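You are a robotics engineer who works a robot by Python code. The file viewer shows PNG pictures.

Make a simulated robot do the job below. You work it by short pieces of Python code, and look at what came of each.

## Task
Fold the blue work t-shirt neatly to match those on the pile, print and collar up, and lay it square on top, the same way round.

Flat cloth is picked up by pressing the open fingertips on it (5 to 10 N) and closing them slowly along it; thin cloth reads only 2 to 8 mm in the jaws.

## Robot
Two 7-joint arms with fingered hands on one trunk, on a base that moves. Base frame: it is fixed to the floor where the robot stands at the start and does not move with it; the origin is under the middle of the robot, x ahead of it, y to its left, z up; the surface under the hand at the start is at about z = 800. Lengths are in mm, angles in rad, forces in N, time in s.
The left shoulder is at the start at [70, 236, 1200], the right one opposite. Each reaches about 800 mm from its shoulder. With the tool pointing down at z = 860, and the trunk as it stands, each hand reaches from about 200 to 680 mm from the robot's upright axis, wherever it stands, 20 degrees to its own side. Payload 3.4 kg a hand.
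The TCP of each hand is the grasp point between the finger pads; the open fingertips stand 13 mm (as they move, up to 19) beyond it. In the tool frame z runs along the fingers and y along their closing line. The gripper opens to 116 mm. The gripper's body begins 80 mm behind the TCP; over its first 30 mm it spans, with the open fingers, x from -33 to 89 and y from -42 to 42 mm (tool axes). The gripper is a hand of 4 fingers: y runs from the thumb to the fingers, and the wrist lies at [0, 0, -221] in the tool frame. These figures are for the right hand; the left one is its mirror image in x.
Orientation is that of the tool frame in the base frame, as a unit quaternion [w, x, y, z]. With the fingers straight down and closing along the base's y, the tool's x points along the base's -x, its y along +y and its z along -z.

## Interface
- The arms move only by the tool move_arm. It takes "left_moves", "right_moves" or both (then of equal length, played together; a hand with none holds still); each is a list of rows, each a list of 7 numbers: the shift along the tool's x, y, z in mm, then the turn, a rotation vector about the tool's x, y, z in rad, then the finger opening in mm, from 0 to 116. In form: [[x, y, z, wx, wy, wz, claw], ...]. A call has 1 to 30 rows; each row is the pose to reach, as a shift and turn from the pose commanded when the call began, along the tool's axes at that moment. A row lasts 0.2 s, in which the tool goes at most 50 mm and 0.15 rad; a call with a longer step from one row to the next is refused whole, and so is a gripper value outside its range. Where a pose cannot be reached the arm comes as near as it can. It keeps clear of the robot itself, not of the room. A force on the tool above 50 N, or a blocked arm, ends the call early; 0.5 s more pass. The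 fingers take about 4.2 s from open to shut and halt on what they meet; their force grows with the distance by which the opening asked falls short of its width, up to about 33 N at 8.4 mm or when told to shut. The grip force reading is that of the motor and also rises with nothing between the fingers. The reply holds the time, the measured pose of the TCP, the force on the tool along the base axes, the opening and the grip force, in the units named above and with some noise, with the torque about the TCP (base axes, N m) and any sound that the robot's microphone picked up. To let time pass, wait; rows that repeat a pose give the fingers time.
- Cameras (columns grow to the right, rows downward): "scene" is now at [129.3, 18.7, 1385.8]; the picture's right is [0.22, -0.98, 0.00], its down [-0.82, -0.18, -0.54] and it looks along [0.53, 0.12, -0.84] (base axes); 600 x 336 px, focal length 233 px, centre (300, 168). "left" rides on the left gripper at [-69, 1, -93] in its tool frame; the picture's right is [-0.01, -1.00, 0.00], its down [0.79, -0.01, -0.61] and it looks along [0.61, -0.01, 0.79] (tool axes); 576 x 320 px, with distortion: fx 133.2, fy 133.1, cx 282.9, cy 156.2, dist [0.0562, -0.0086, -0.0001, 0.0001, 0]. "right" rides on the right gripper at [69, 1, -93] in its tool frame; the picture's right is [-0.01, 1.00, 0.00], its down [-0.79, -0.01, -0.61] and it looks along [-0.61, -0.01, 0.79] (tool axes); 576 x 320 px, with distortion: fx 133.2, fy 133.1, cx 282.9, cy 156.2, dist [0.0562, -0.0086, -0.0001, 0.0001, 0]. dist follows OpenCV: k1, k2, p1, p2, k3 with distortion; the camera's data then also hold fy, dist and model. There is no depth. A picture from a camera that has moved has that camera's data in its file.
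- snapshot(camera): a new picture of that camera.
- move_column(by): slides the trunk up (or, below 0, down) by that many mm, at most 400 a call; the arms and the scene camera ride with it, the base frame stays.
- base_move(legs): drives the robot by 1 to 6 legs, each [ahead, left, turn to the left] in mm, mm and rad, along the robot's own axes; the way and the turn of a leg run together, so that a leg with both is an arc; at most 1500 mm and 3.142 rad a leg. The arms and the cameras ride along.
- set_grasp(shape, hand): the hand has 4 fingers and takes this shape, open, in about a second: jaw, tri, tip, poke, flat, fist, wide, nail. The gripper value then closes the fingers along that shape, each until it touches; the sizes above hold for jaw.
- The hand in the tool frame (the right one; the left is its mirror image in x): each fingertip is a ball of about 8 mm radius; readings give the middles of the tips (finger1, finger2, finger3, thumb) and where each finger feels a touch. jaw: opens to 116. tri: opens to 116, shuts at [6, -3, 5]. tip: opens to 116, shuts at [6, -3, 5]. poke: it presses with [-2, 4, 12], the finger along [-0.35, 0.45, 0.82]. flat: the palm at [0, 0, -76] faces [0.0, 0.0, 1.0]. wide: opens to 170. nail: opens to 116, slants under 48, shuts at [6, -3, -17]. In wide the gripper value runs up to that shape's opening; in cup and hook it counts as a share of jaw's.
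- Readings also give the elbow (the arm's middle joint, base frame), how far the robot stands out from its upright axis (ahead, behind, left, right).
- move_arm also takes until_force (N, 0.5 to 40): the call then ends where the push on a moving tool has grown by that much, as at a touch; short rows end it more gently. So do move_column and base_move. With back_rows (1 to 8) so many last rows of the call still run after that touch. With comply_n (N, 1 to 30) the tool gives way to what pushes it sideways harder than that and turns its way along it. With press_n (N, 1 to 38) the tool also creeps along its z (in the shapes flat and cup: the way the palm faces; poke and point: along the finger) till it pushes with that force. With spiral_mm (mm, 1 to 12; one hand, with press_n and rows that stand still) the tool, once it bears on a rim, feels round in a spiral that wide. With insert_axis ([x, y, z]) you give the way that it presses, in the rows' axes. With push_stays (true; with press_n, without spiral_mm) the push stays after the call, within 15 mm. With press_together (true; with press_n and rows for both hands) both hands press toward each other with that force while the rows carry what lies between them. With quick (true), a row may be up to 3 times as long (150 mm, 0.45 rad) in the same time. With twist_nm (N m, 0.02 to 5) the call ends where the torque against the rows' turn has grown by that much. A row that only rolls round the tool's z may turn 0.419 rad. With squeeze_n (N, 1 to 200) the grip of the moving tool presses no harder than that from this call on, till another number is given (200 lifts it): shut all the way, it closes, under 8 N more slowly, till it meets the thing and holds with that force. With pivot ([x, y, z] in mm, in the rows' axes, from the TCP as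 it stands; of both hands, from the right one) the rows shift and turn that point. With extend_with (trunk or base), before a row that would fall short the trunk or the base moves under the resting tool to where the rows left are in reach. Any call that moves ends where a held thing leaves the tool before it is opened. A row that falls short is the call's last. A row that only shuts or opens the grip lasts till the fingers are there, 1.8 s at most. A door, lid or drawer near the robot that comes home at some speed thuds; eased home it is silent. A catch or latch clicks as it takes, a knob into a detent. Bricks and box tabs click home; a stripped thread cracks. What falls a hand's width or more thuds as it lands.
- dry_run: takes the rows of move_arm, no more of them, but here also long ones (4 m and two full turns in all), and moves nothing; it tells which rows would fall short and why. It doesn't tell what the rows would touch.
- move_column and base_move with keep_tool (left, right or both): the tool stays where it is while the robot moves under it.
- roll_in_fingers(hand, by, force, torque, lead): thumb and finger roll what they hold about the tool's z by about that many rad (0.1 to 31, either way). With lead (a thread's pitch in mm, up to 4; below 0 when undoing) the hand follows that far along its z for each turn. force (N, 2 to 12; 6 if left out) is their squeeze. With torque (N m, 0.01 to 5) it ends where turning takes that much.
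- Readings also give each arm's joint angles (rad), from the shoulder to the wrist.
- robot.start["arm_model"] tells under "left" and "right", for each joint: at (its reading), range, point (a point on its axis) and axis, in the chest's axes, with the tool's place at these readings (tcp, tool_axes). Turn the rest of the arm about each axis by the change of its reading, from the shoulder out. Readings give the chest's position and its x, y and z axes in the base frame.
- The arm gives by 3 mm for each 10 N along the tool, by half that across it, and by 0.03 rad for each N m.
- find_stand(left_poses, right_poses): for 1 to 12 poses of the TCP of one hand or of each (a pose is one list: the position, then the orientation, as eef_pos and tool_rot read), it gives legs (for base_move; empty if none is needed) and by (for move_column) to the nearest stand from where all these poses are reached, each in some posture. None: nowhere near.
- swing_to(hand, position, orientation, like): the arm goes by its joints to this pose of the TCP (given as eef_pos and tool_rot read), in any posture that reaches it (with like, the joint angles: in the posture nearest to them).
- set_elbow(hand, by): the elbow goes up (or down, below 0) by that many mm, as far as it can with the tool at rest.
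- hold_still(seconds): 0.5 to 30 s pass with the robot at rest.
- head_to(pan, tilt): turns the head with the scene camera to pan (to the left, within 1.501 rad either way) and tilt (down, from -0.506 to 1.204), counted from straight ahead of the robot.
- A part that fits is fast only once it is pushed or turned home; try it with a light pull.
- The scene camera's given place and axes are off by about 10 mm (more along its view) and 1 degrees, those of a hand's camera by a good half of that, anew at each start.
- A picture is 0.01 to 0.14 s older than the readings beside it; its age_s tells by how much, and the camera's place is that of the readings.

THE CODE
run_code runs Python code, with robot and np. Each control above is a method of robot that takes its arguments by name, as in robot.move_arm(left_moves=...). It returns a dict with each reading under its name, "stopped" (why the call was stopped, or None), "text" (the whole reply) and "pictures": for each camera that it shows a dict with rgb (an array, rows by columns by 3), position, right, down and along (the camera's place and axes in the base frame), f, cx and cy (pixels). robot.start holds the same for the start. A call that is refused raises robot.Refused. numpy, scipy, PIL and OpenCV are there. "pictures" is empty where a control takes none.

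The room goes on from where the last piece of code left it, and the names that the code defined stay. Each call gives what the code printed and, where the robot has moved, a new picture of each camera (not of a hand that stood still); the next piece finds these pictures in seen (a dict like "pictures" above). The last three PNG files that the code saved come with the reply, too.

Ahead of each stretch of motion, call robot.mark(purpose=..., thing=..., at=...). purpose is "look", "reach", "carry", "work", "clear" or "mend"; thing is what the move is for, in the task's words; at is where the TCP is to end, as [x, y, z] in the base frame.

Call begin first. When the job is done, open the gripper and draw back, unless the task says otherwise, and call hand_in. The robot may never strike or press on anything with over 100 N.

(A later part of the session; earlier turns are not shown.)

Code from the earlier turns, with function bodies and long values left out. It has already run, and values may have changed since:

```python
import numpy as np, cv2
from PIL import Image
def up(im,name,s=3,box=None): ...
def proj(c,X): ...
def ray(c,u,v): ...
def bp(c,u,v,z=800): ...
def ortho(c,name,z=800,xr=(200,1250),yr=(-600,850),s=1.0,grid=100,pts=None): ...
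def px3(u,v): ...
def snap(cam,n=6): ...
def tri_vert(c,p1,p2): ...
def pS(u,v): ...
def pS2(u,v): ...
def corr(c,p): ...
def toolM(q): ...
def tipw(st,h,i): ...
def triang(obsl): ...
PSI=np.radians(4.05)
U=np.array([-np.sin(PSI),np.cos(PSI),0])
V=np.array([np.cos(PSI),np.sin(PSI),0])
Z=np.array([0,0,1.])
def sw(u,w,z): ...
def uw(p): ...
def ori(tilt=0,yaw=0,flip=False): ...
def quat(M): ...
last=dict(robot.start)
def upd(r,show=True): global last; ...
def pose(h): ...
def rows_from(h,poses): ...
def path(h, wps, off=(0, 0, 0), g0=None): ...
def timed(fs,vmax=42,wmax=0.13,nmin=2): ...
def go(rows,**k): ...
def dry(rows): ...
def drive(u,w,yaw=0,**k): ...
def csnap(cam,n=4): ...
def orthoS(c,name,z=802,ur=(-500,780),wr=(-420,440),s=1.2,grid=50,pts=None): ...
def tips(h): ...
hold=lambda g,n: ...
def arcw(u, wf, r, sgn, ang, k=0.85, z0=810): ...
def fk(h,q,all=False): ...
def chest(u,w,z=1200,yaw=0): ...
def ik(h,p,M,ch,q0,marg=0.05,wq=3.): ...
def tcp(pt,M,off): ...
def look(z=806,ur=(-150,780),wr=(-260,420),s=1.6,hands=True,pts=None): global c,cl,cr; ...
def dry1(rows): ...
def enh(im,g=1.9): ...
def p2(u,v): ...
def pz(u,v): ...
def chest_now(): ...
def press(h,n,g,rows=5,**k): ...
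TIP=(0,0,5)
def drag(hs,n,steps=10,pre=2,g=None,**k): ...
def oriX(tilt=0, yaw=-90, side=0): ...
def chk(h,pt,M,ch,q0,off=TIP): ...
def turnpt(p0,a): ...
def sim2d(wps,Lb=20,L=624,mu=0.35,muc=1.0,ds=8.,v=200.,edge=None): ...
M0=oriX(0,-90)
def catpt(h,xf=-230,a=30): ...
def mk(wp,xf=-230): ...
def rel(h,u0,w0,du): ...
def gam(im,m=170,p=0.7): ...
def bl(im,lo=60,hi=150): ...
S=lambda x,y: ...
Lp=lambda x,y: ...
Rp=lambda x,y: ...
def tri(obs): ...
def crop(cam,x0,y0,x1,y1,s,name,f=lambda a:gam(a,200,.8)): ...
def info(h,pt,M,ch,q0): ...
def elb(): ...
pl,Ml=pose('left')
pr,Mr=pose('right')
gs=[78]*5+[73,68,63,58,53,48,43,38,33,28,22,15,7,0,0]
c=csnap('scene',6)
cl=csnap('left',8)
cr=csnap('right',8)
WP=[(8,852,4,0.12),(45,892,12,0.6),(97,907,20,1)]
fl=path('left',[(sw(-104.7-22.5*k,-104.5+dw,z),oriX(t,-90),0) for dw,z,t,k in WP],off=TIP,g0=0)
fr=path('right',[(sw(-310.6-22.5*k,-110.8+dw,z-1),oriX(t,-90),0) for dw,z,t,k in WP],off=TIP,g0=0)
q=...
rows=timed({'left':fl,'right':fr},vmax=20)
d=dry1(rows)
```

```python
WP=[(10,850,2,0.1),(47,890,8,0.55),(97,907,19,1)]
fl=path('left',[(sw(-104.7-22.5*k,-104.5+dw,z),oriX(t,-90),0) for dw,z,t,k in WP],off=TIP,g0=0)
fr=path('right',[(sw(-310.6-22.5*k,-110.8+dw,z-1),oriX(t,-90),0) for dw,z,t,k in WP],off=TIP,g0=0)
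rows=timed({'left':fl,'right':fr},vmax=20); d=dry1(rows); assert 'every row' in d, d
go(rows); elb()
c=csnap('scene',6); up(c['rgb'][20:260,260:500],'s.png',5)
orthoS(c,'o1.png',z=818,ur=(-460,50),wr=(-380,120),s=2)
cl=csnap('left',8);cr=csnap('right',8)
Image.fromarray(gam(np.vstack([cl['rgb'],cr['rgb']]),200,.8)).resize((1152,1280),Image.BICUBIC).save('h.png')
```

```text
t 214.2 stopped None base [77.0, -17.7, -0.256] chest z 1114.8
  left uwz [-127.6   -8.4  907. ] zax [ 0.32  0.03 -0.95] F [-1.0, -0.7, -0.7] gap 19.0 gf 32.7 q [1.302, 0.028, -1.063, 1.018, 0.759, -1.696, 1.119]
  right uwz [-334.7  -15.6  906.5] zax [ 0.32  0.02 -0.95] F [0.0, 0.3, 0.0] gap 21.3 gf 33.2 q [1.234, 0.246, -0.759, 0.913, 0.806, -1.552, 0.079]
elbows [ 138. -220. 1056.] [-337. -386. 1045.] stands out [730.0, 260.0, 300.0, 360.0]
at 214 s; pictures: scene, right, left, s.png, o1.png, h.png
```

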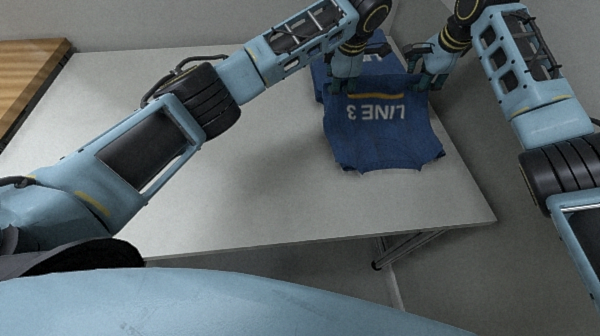

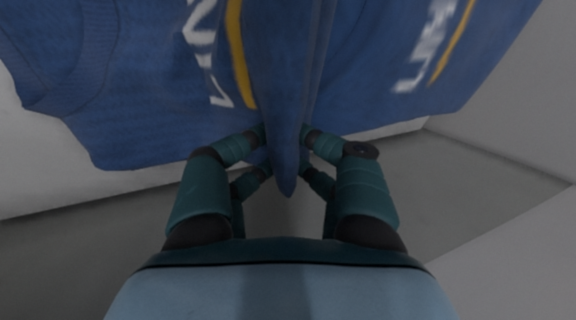

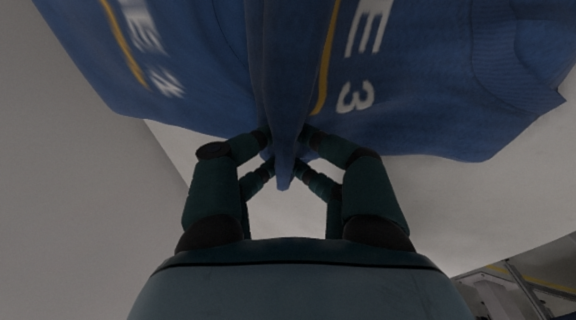

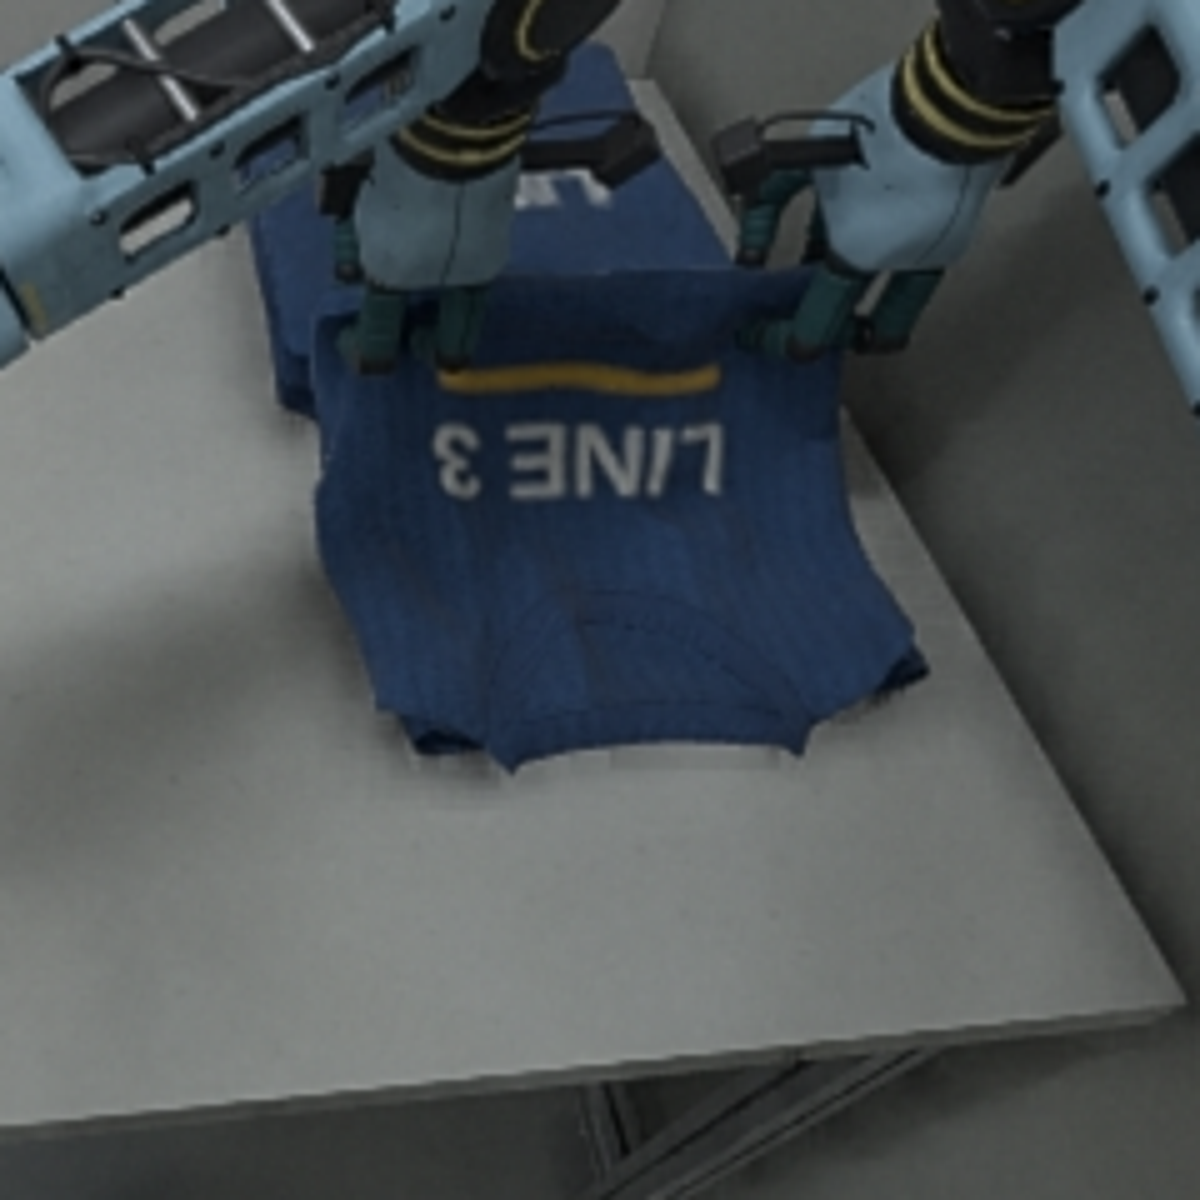

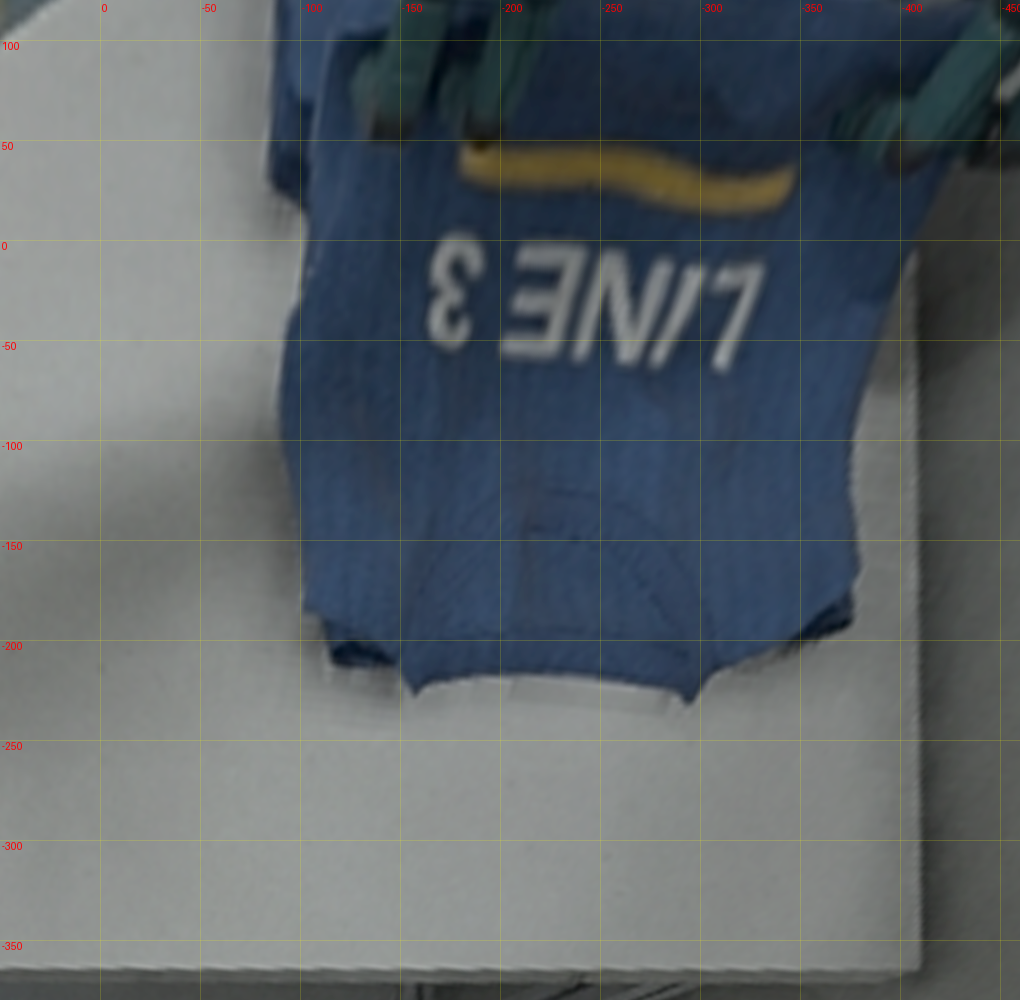

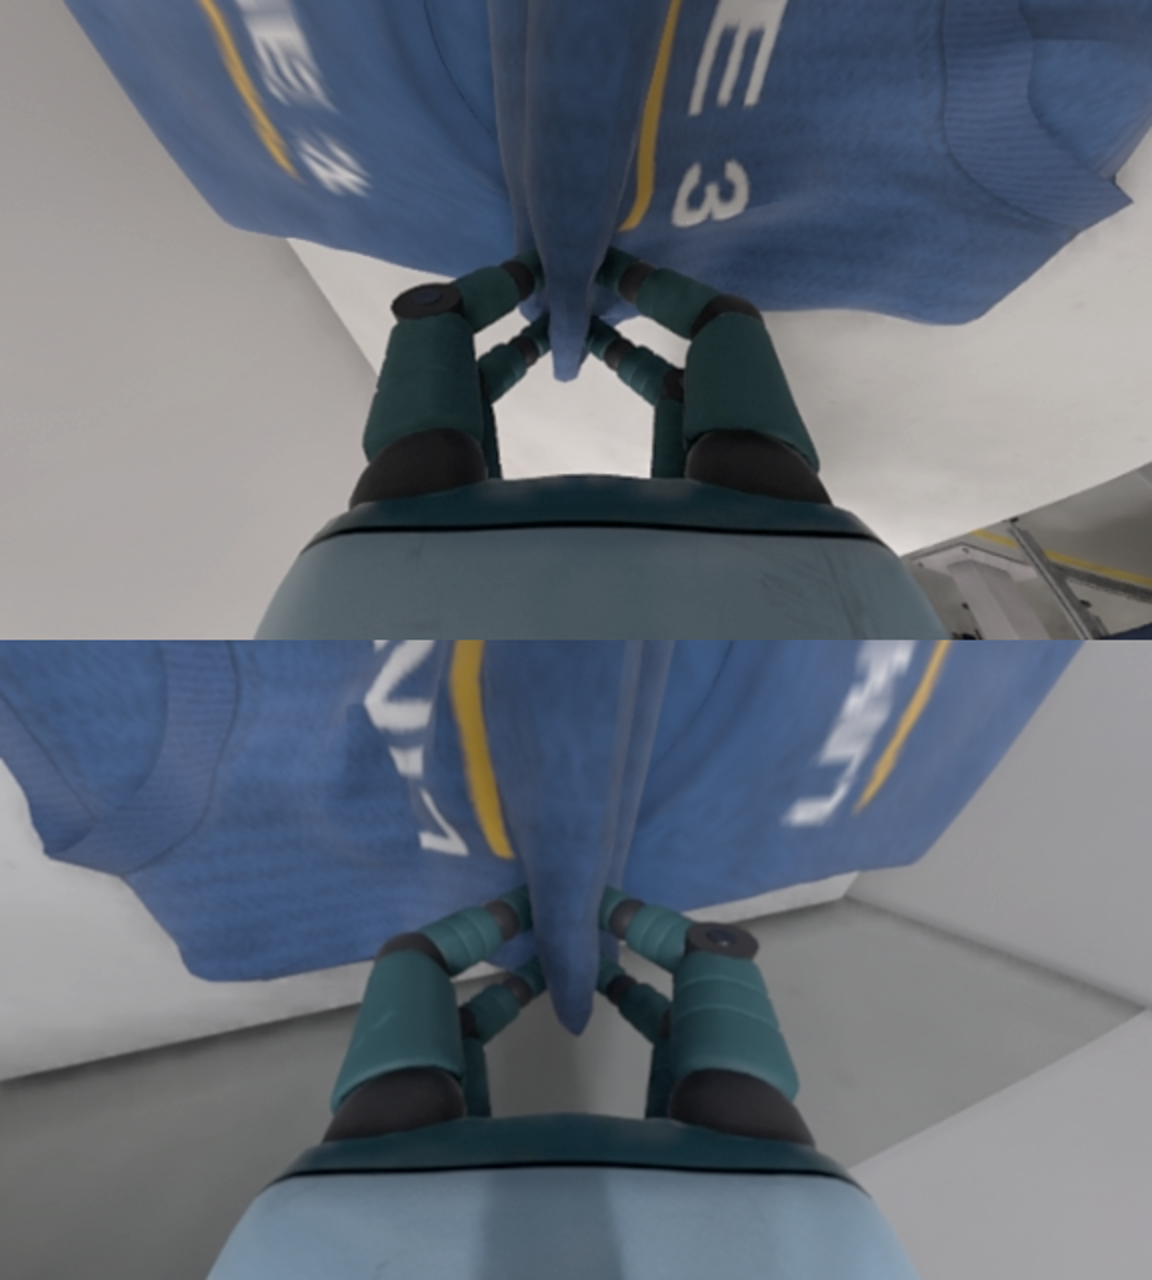

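```python
def base_uw():
    x,y,hd=last['robot x, y, heading']; b=uw(np.array([x,y,0.])); return b[0],b[1],np.degrees(hd-PSI)
bu,bw,by=base_uw(); print(bu,bw,by)
drive(bu+2,bw+160,by); elb(); print(base_uw())
c=csnap('scene',6); up(c['rgb'][20:280,260:520],'s.png',5)
orthoS(c,'o1.png',z=838,ur=(-460,50),wr=(-200,420),s=2)
cl=csnap('left',8);cr=csnap('right',8)
Image.fromarray(gam(np.vstack([cl['rgb'],cr['rgb']]),200,.8)).resize((1152,1280),Image.BICUBIC).save('h.png')
```

```text
39.32107408534031 -607.7405228654537 -18.717719555349074
leg [150.89596068544984, 53.23916837080759, 0.0]
t 216.9 stopped None base [233.4, -5.5, -0.256] chest z 1114.8
  left uwz [-127.8  149.9  906.4] zax [ 0.32  0.03 -0.95] F [-1.1, -0.6, -0.4] gap 18.7 gf 33.1 q [1.302, 0.03, -1.065, 1.019, 0.759, -1.695, 1.119]
  right uwz [-334.4  141.9  906. ] zax [ 0.32  0.02 -0.95] F [0.1, 1.0, 0.6] gap 21.3 gf 33.2 q [1.232, 0.246, -0.759, 0.918, 0.806, -1.552, 0.08]
elbows [ 139.  -60. 1055.] [-336. -228. 1045.] stands out [730.0, 260.0, 300.0, 360.0]
(np.float64(40.44454760198433), np.float64(-450.86943627758893), np.float64(-18.717719555349074))
at 218 s; pictures: scene, right, left, s.png, o1.png, h.png
```

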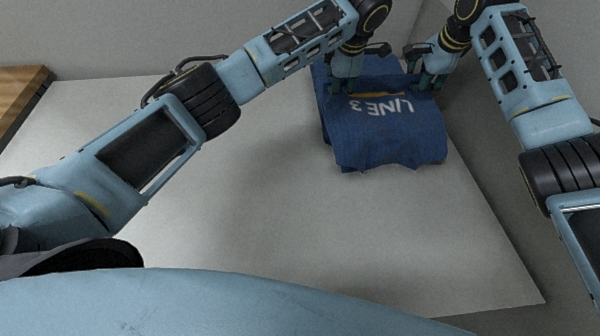

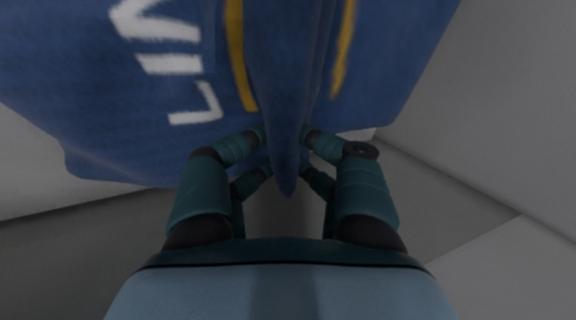

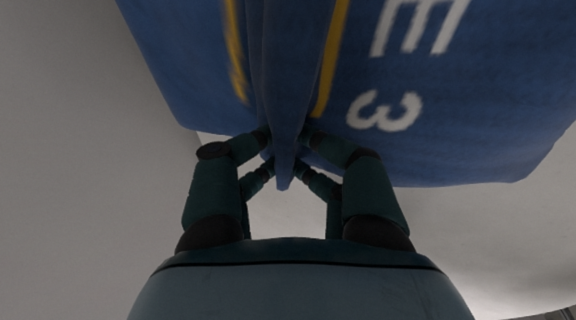

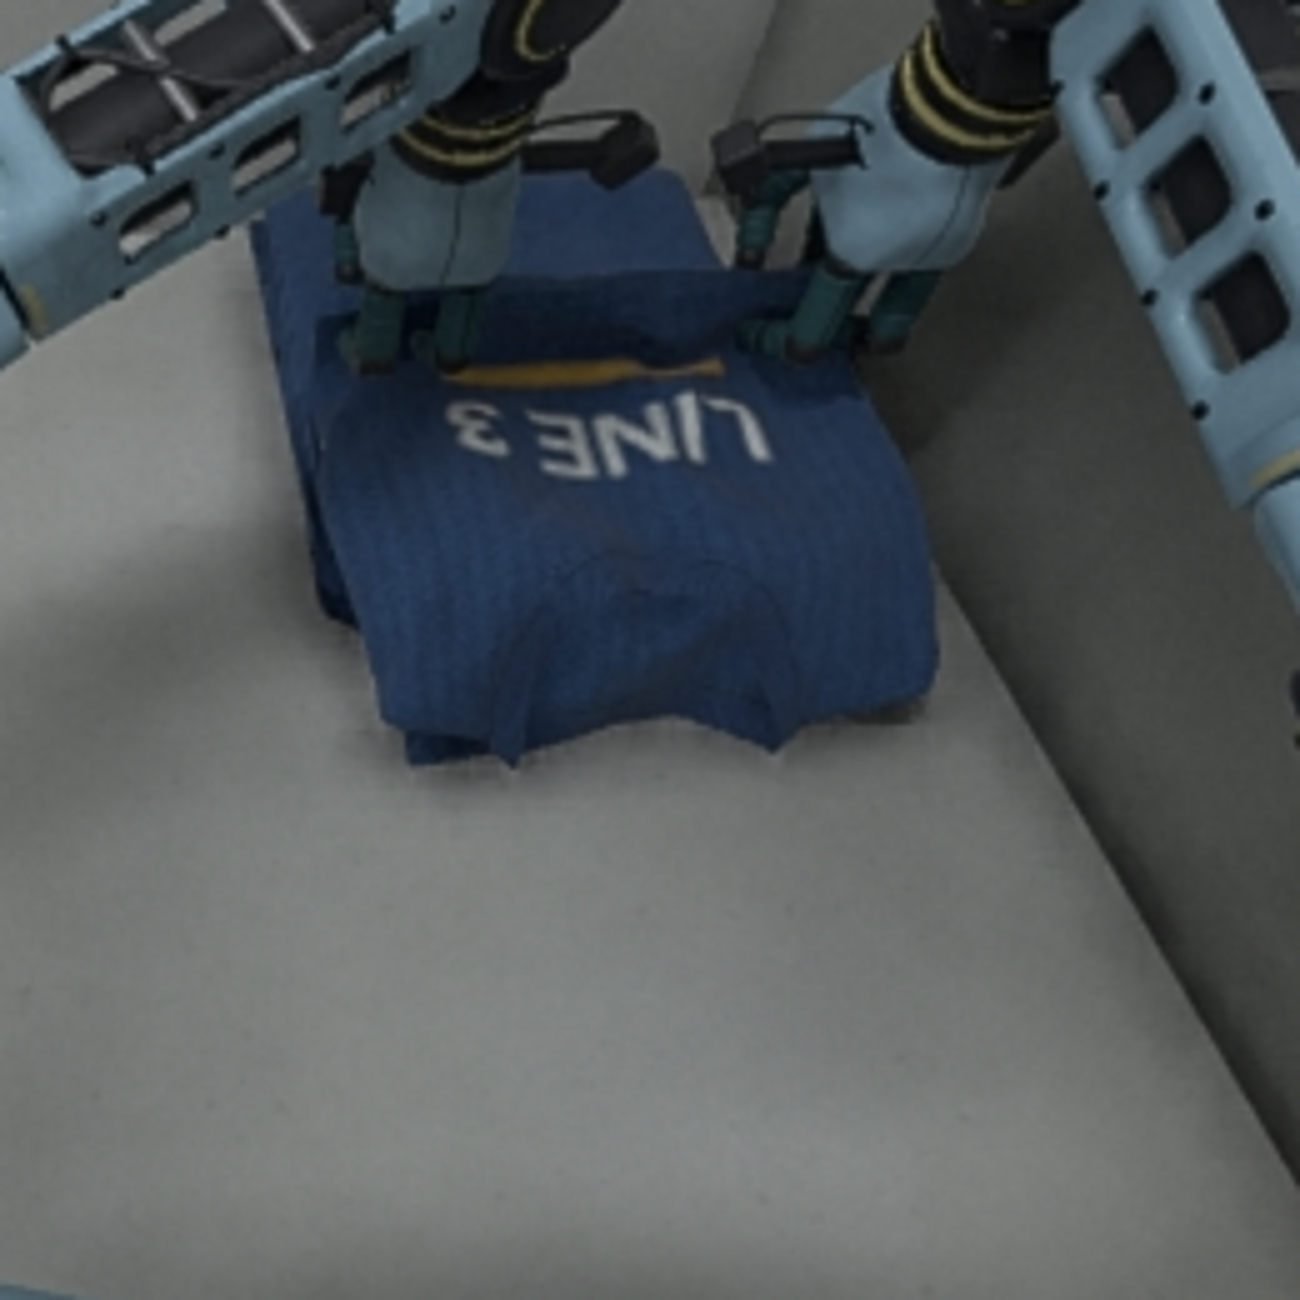

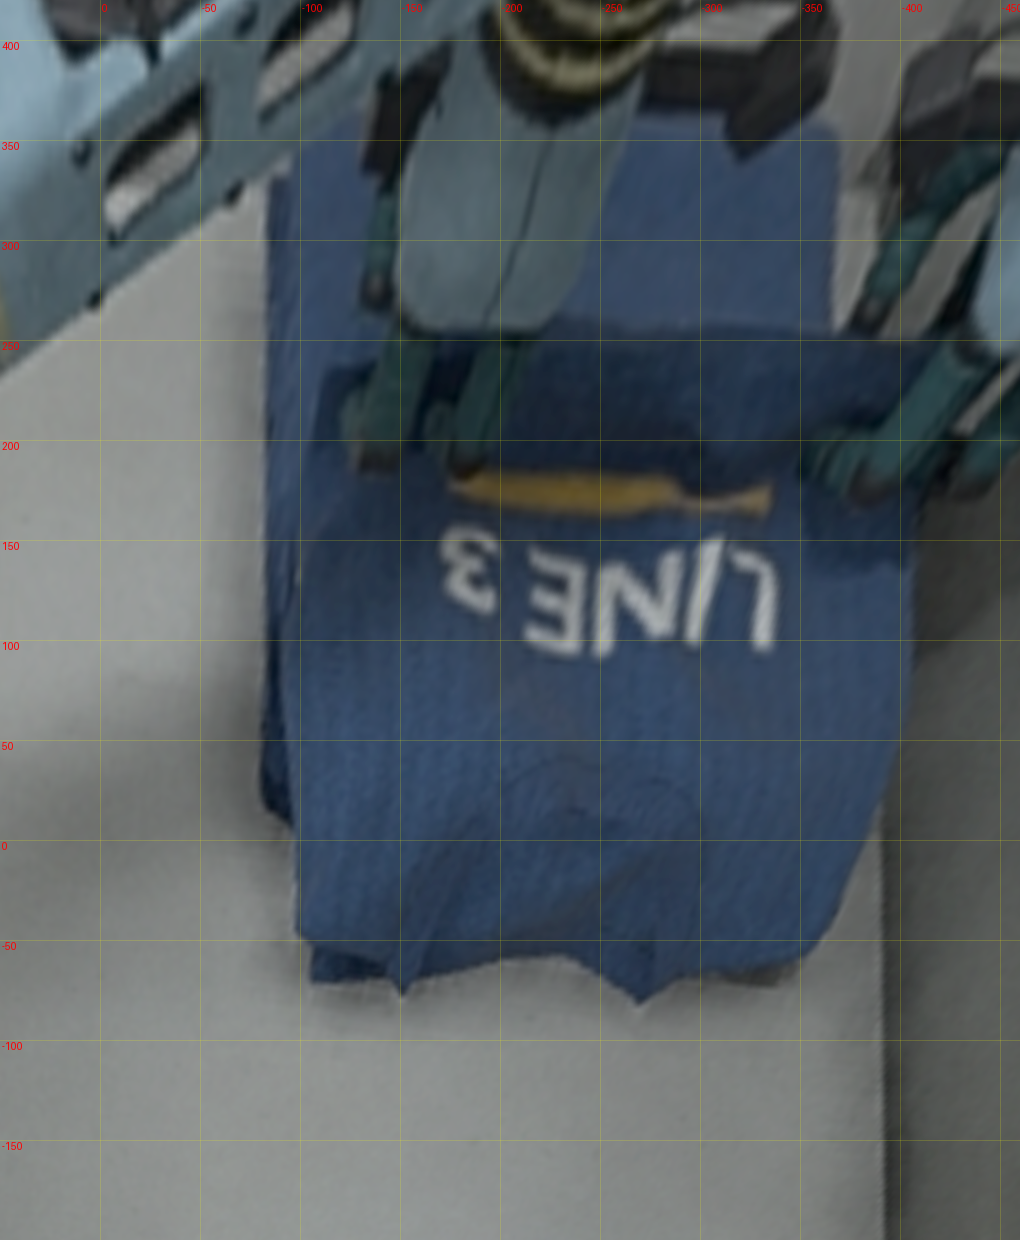

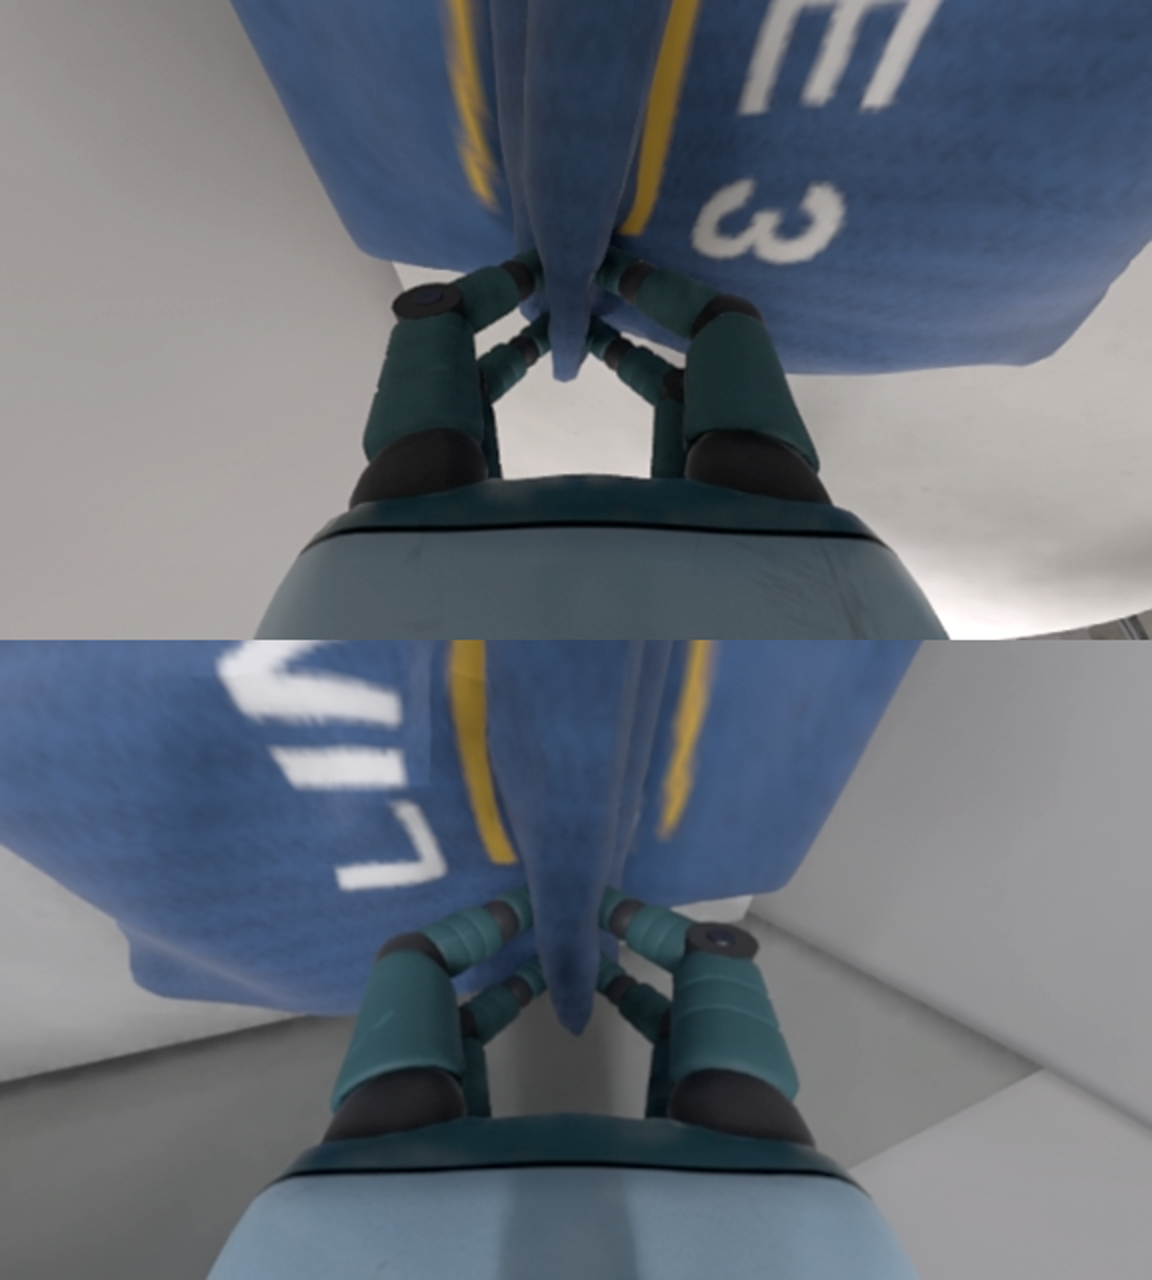

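```python
def vline(obs):
    A=[];b=[]
    for cam,px in obs:
        r=ray(cam,*px); n=np.array([-r[1],r[0]]); n/=np.linalg.norm(n); A.append(n); b.append(n@cam['position'][:2])
    x=np.linalg.lstsq(np.array(A),np.array(b),rcond=None)[0]; return uw(np.r_[x,0]).round()
print('room corner',vline([(cr,(520,215)),(cr,(420,164)),(c,(260+715/5,20+185/5)),(c,(260+778/5,20))]))
bu,bw,by=base_uw()
drive(bu+1,-353,by); elb(); print(base_uw())
c=csnap('scene',6); up(c['rgb'][20:280,260:520],'s.png',5)
orthoS(c,'o1.png',z=850,ur=(-460,50),wr=(-100,420),s=2)
cl=csnap('left',8);cr=csnap('right',8)
Image.fromarray(gam(np.vstack([cl['rgb'],cr['rgb']]),200,.8)).resize((1152,1280),Image.BICUBIC).save('h.png')
```

```text
room corner [-435.  414.    0.]
leg [92.37232140254446, 32.35399196386837, 0.0]
t 220.8 stopped None base [328.9, 1.0, -0.256] chest z 1114.8
  left uwz [-125.9  246.4  907.1] zax [ 0.32  0.03 -0.95] F [-0.9, -1.0, -0.5] gap 18.5 gf 33.3 q [1.302, 0.03, -1.065, 1.021, 0.759, -1.696, 1.119]
  right uwz [-332.6  238.8  906.7] zax [ 0.32  0.02 -0.95] F [0.3, 0.6, -0.1] gap 21.3 gf 33.0 q [1.232, 0.248, -0.759, 0.92, 0.806, -1.552, 0.082]
elbows [ 140.   36. 1055.] [-335. -131. 1045.] stands out [730.0, 260.0, 300.0, 360.0]
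(np.float64(40.18343862226367), np.float64(-355.1488438112825), np.float64(-18.717719555349074))
at 222 s; pictures: scene, right, left, s.png, o1.png, h.png
```

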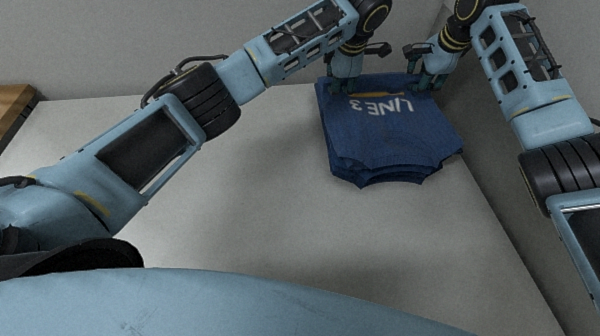

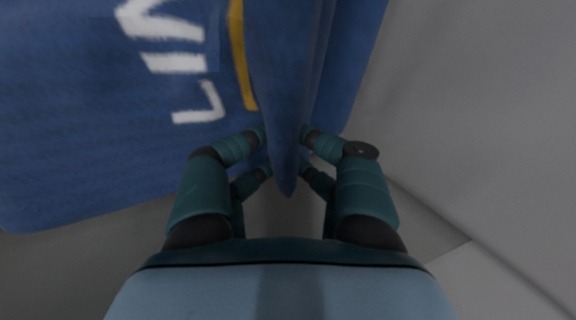

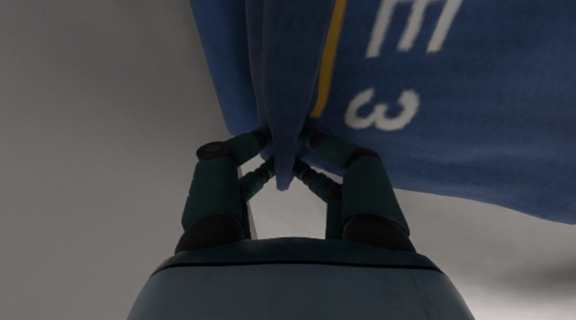

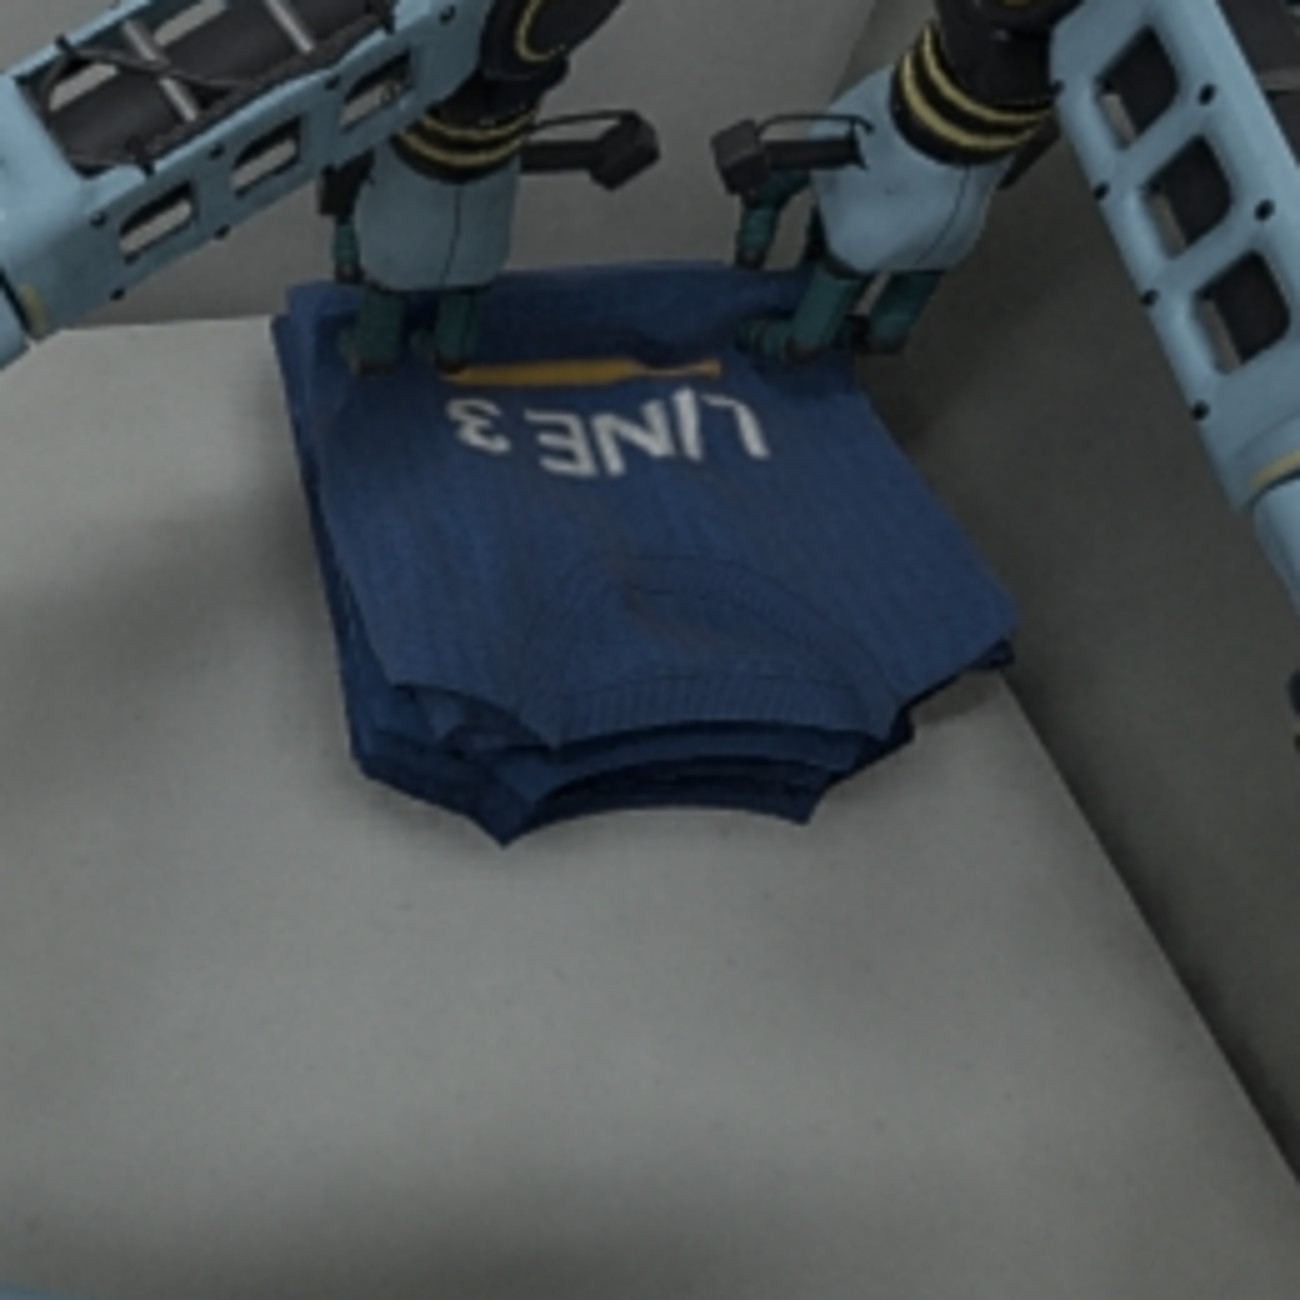

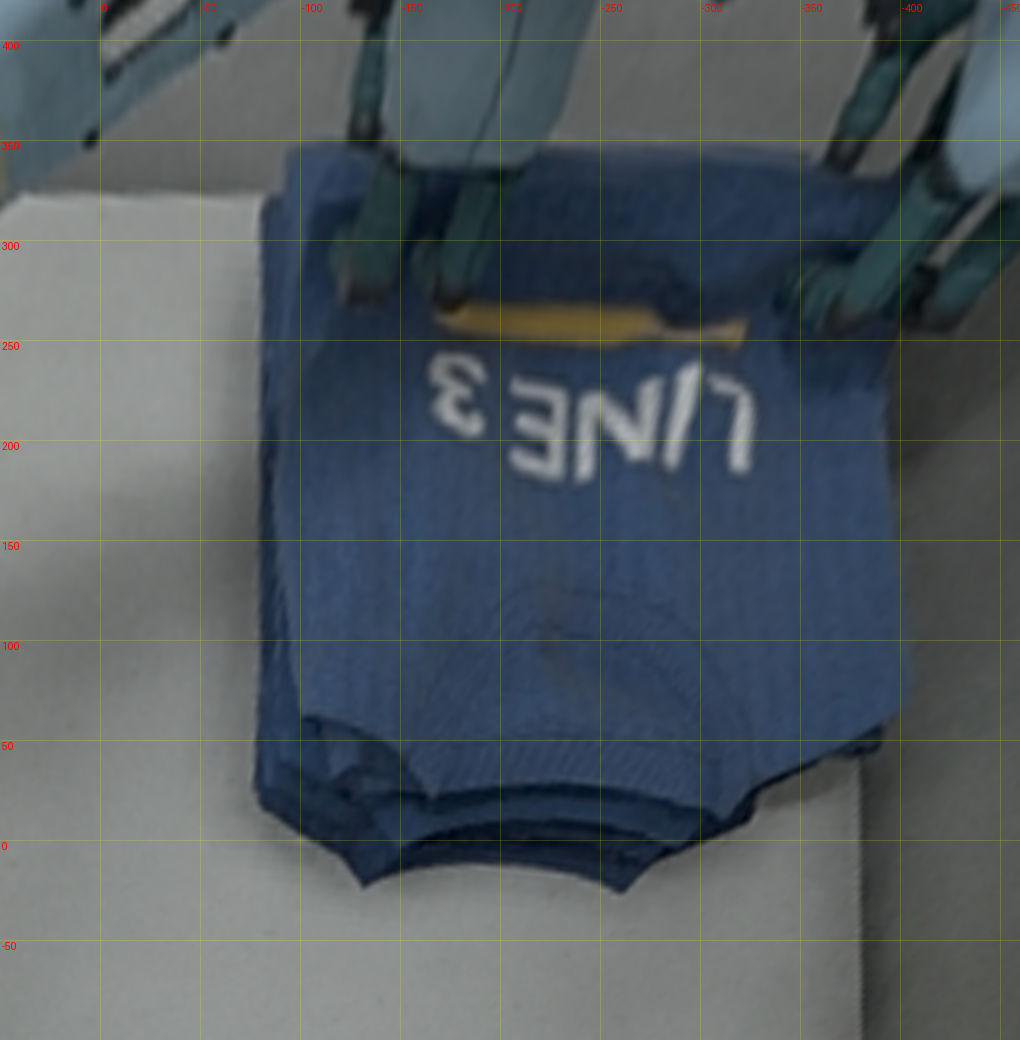

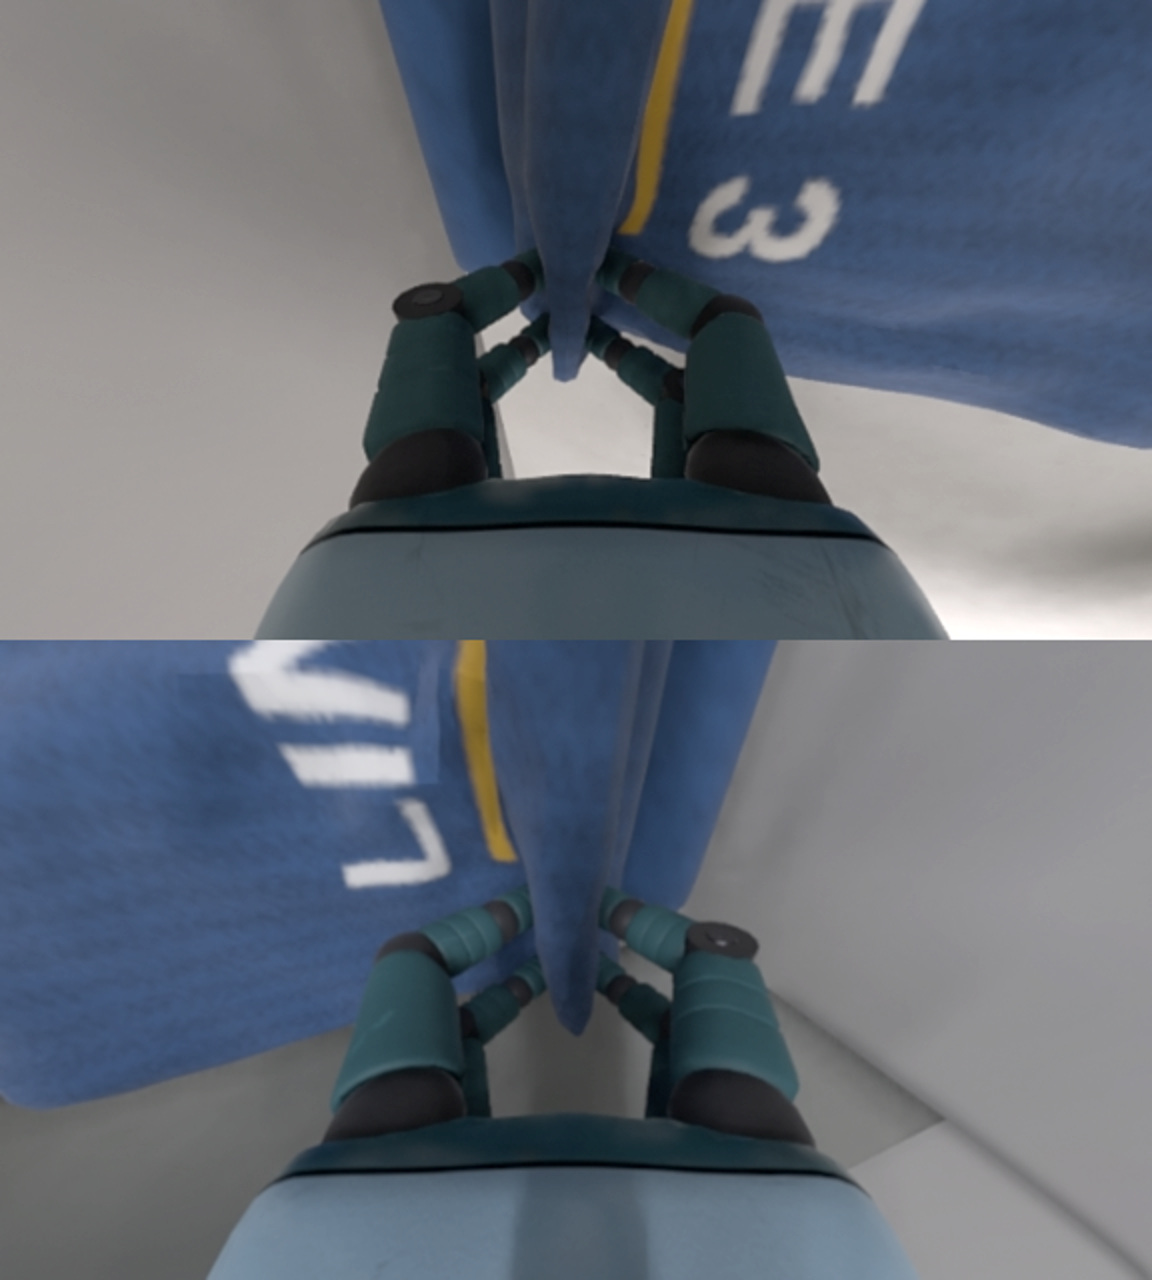

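```python
robot.mark(purpose='carry',thing='folded blue t-shirt',at=sw(-125,255,873).tolist())
fl=path('left',[(sw(-125,257,890),oriX(33,-90),0),(sw(-124,259,870),oriX(41,-90),0)],off=TIP,g0=0)
fr=path('right',[(sw(-332,251,890),oriX(33,-90),0),(sw(-331.5,253,869),oriX(41,-90),0)],off=TIP,g0=0)
q=np.array(last['right_joint angles'])
for s in np.linspace(0,2,5):
    p,M,g=fr(s); q,t=info('right',p+M@np.array(TIP),M,chest_now(),q); print(uw(p).round(),t)
rows=timed({'left':fl,'right':fr},vmax=15,wmax=0.08); d=dry1(rows); print(len(rows['left_moves']),d)
```

```text
[-333.  239.  907.] e0 d546 q[ 1.2  0.2 -0.8  0.9  0.8 -1.5  0.1] elbow[-334. -129. 1046.] worst u -362
[-332.  245.  901.] e0 d527 q[ 1.1  0.3 -0.7  1.1  0.8 -1.4  0.1] elbow[-348. -146. 1022.] worst u -384
[-332.  248.  894.] e0 d507 q[ 1.   0.4 -0.7  1.2  0.7 -1.3  0.2] elbow[-360. -165.  999.] worst u -402
[-332.  249.  885.] e0 d498 q[ 1.   0.4 -0.7  1.3  0.7 -1.3  0.2] elbow[-365. -177.  986.] worst u -409
[-332.  250.  873.] e0 d489 q[ 0.9  0.4 -0.7  1.3  0.7 -1.2  0.2] elbow[-368. -191.  972.] worst u -415
7 every row is in reach
at 222 s; pictures: scene
```

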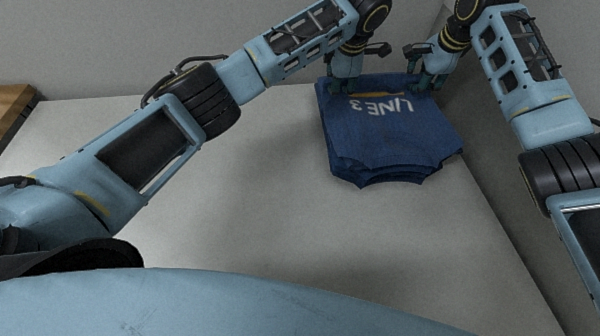

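```python
upd(robot.set_elbow(hand='right',by=-18)); elb()
fl=path('left',[(sw(-125,257,890),oriX(32,-90),0),(sw(-124,259,870),oriX(39,-90),0)],off=TIP,g0=0)
fr=path('right',[(sw(-332,251,890),oriX(32,-90),0),(sw(-331.5,253,869),oriX(39,-90),0)],off=TIP,g0=0)
q=np.array(last['right_joint angles']); ok=True
for s in np.linspace(0,2,5):
    p,M,g=fr(s); q,t=info('right',p+M@np.array(TIP),M,chest_now(),q); print(uw(p).round(),t)
    e=uw(chest_now()[0]+chest_now()[1]@fk('right',q,True)[2][3]); ok&=e[0]>-345
rows=timed({'left':fl,'right':fr},vmax=15,wmax=0.08); d=dry1(rows); print(len(rows['left_moves']),d,ok)
if ok and 'every row' in d:
    go(rows); elb()
    c=csnap('scene',6); up(c['rgb'][20:280,260:520],'s.png',5)
    orthoS(c,'o1.png',z=865,ur=(-460,50),wr=(-100,420),s=2)
    cl=csnap('left',8);cr=csnap('right',8)
    Image.fromarray(gam(np.vstack([cl['rgb'],cr['rgb']]),200,.8)).resize((1152,1280),Image.BICUBIC).save('h.png')
```

```text
t 226.4 stopped None base [329.0, 1.0, -0.256] chest z 1115.6
  left uwz [-126.1  246.9  906.7] zax [ 0.32  0.03 -0.95] F [-1.0, -0.7, -0.5] gap 18.5 gf 33.2 q [1.3, 0.03, -1.065, 1.019, 0.759, -1.693, 1.119]
  right uwz [-332.6  239.2  906.3] zax [ 0.32  0.02 -0.95] F [0.2, -0.2, -0.4] gap 21.3 gf 32.8 q [1.164, 0.161, -0.538, 0.916, 0.593, -1.613, 0.005]
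elbows [ 140.   36. 1056.] [-316. -127. 1031.] stands out [730.0, 260.0, 300.0, 340.0]
[-333.  239.  906.] e0 d546 q[ 1.2  0.2 -0.5  0.9  0.6 -1.6 -0. ] elbow[-316. -124. 1032.] worst u -362
[-332.  245.  901.] e0 d528 q[ 1.1  0.2 -0.5  1.   0.6 -1.5  0. ] elbow[-326. -139. 1007.] worst u -382
[-332.  248.  894.] e0 d510 q[ 1.   0.2 -0.5  1.2  0.6 -1.4  0.1] elbow[-333. -157.  982.] worst u -399
[-332.  250.  885.] e0 d502 q[ 0.9  0.3 -0.5  1.3  0.6 -1.4  0.1] elbow[-335. -168.  968.] worst u -406
[-332.  250.  873.] e0 d494 q[ 0.8  0.3 -0.5  1.3  0.5 -1.3  0.1] elbow[-336. -181.  954.] worst u -412
7 every row is in reach True
t 228.5 stopped None base [329.0, 1.0, -0.256] chest z 1116.0
  left uwz [-124.1  252.8  881.5] zax [ 0.63  0.04 -0.77] F [-0.5, -1.2, 15.9] gap 17.9 gf 32.6 q [1.178, 0.14, -1.234, 1.309, 0.449, -1.569, 1.342]
  right uwz [-330.9  247.2  880.8] zax [ 0.64  0.04 -0.77] F [-0.2, 0.1, 14.7] gap 20.0 gf 32.7 q [0.827, 0.29, -0.48, 1.321, 0.538, -1.276, 0.075]
elbows [ 170.   35. 1020.] [-336. -183.  955.] stands out [720.0, 260.0, 320.0, 370.0]
at 230 s; pictures: scene, right, left, s.png, o1.png, h.png
```

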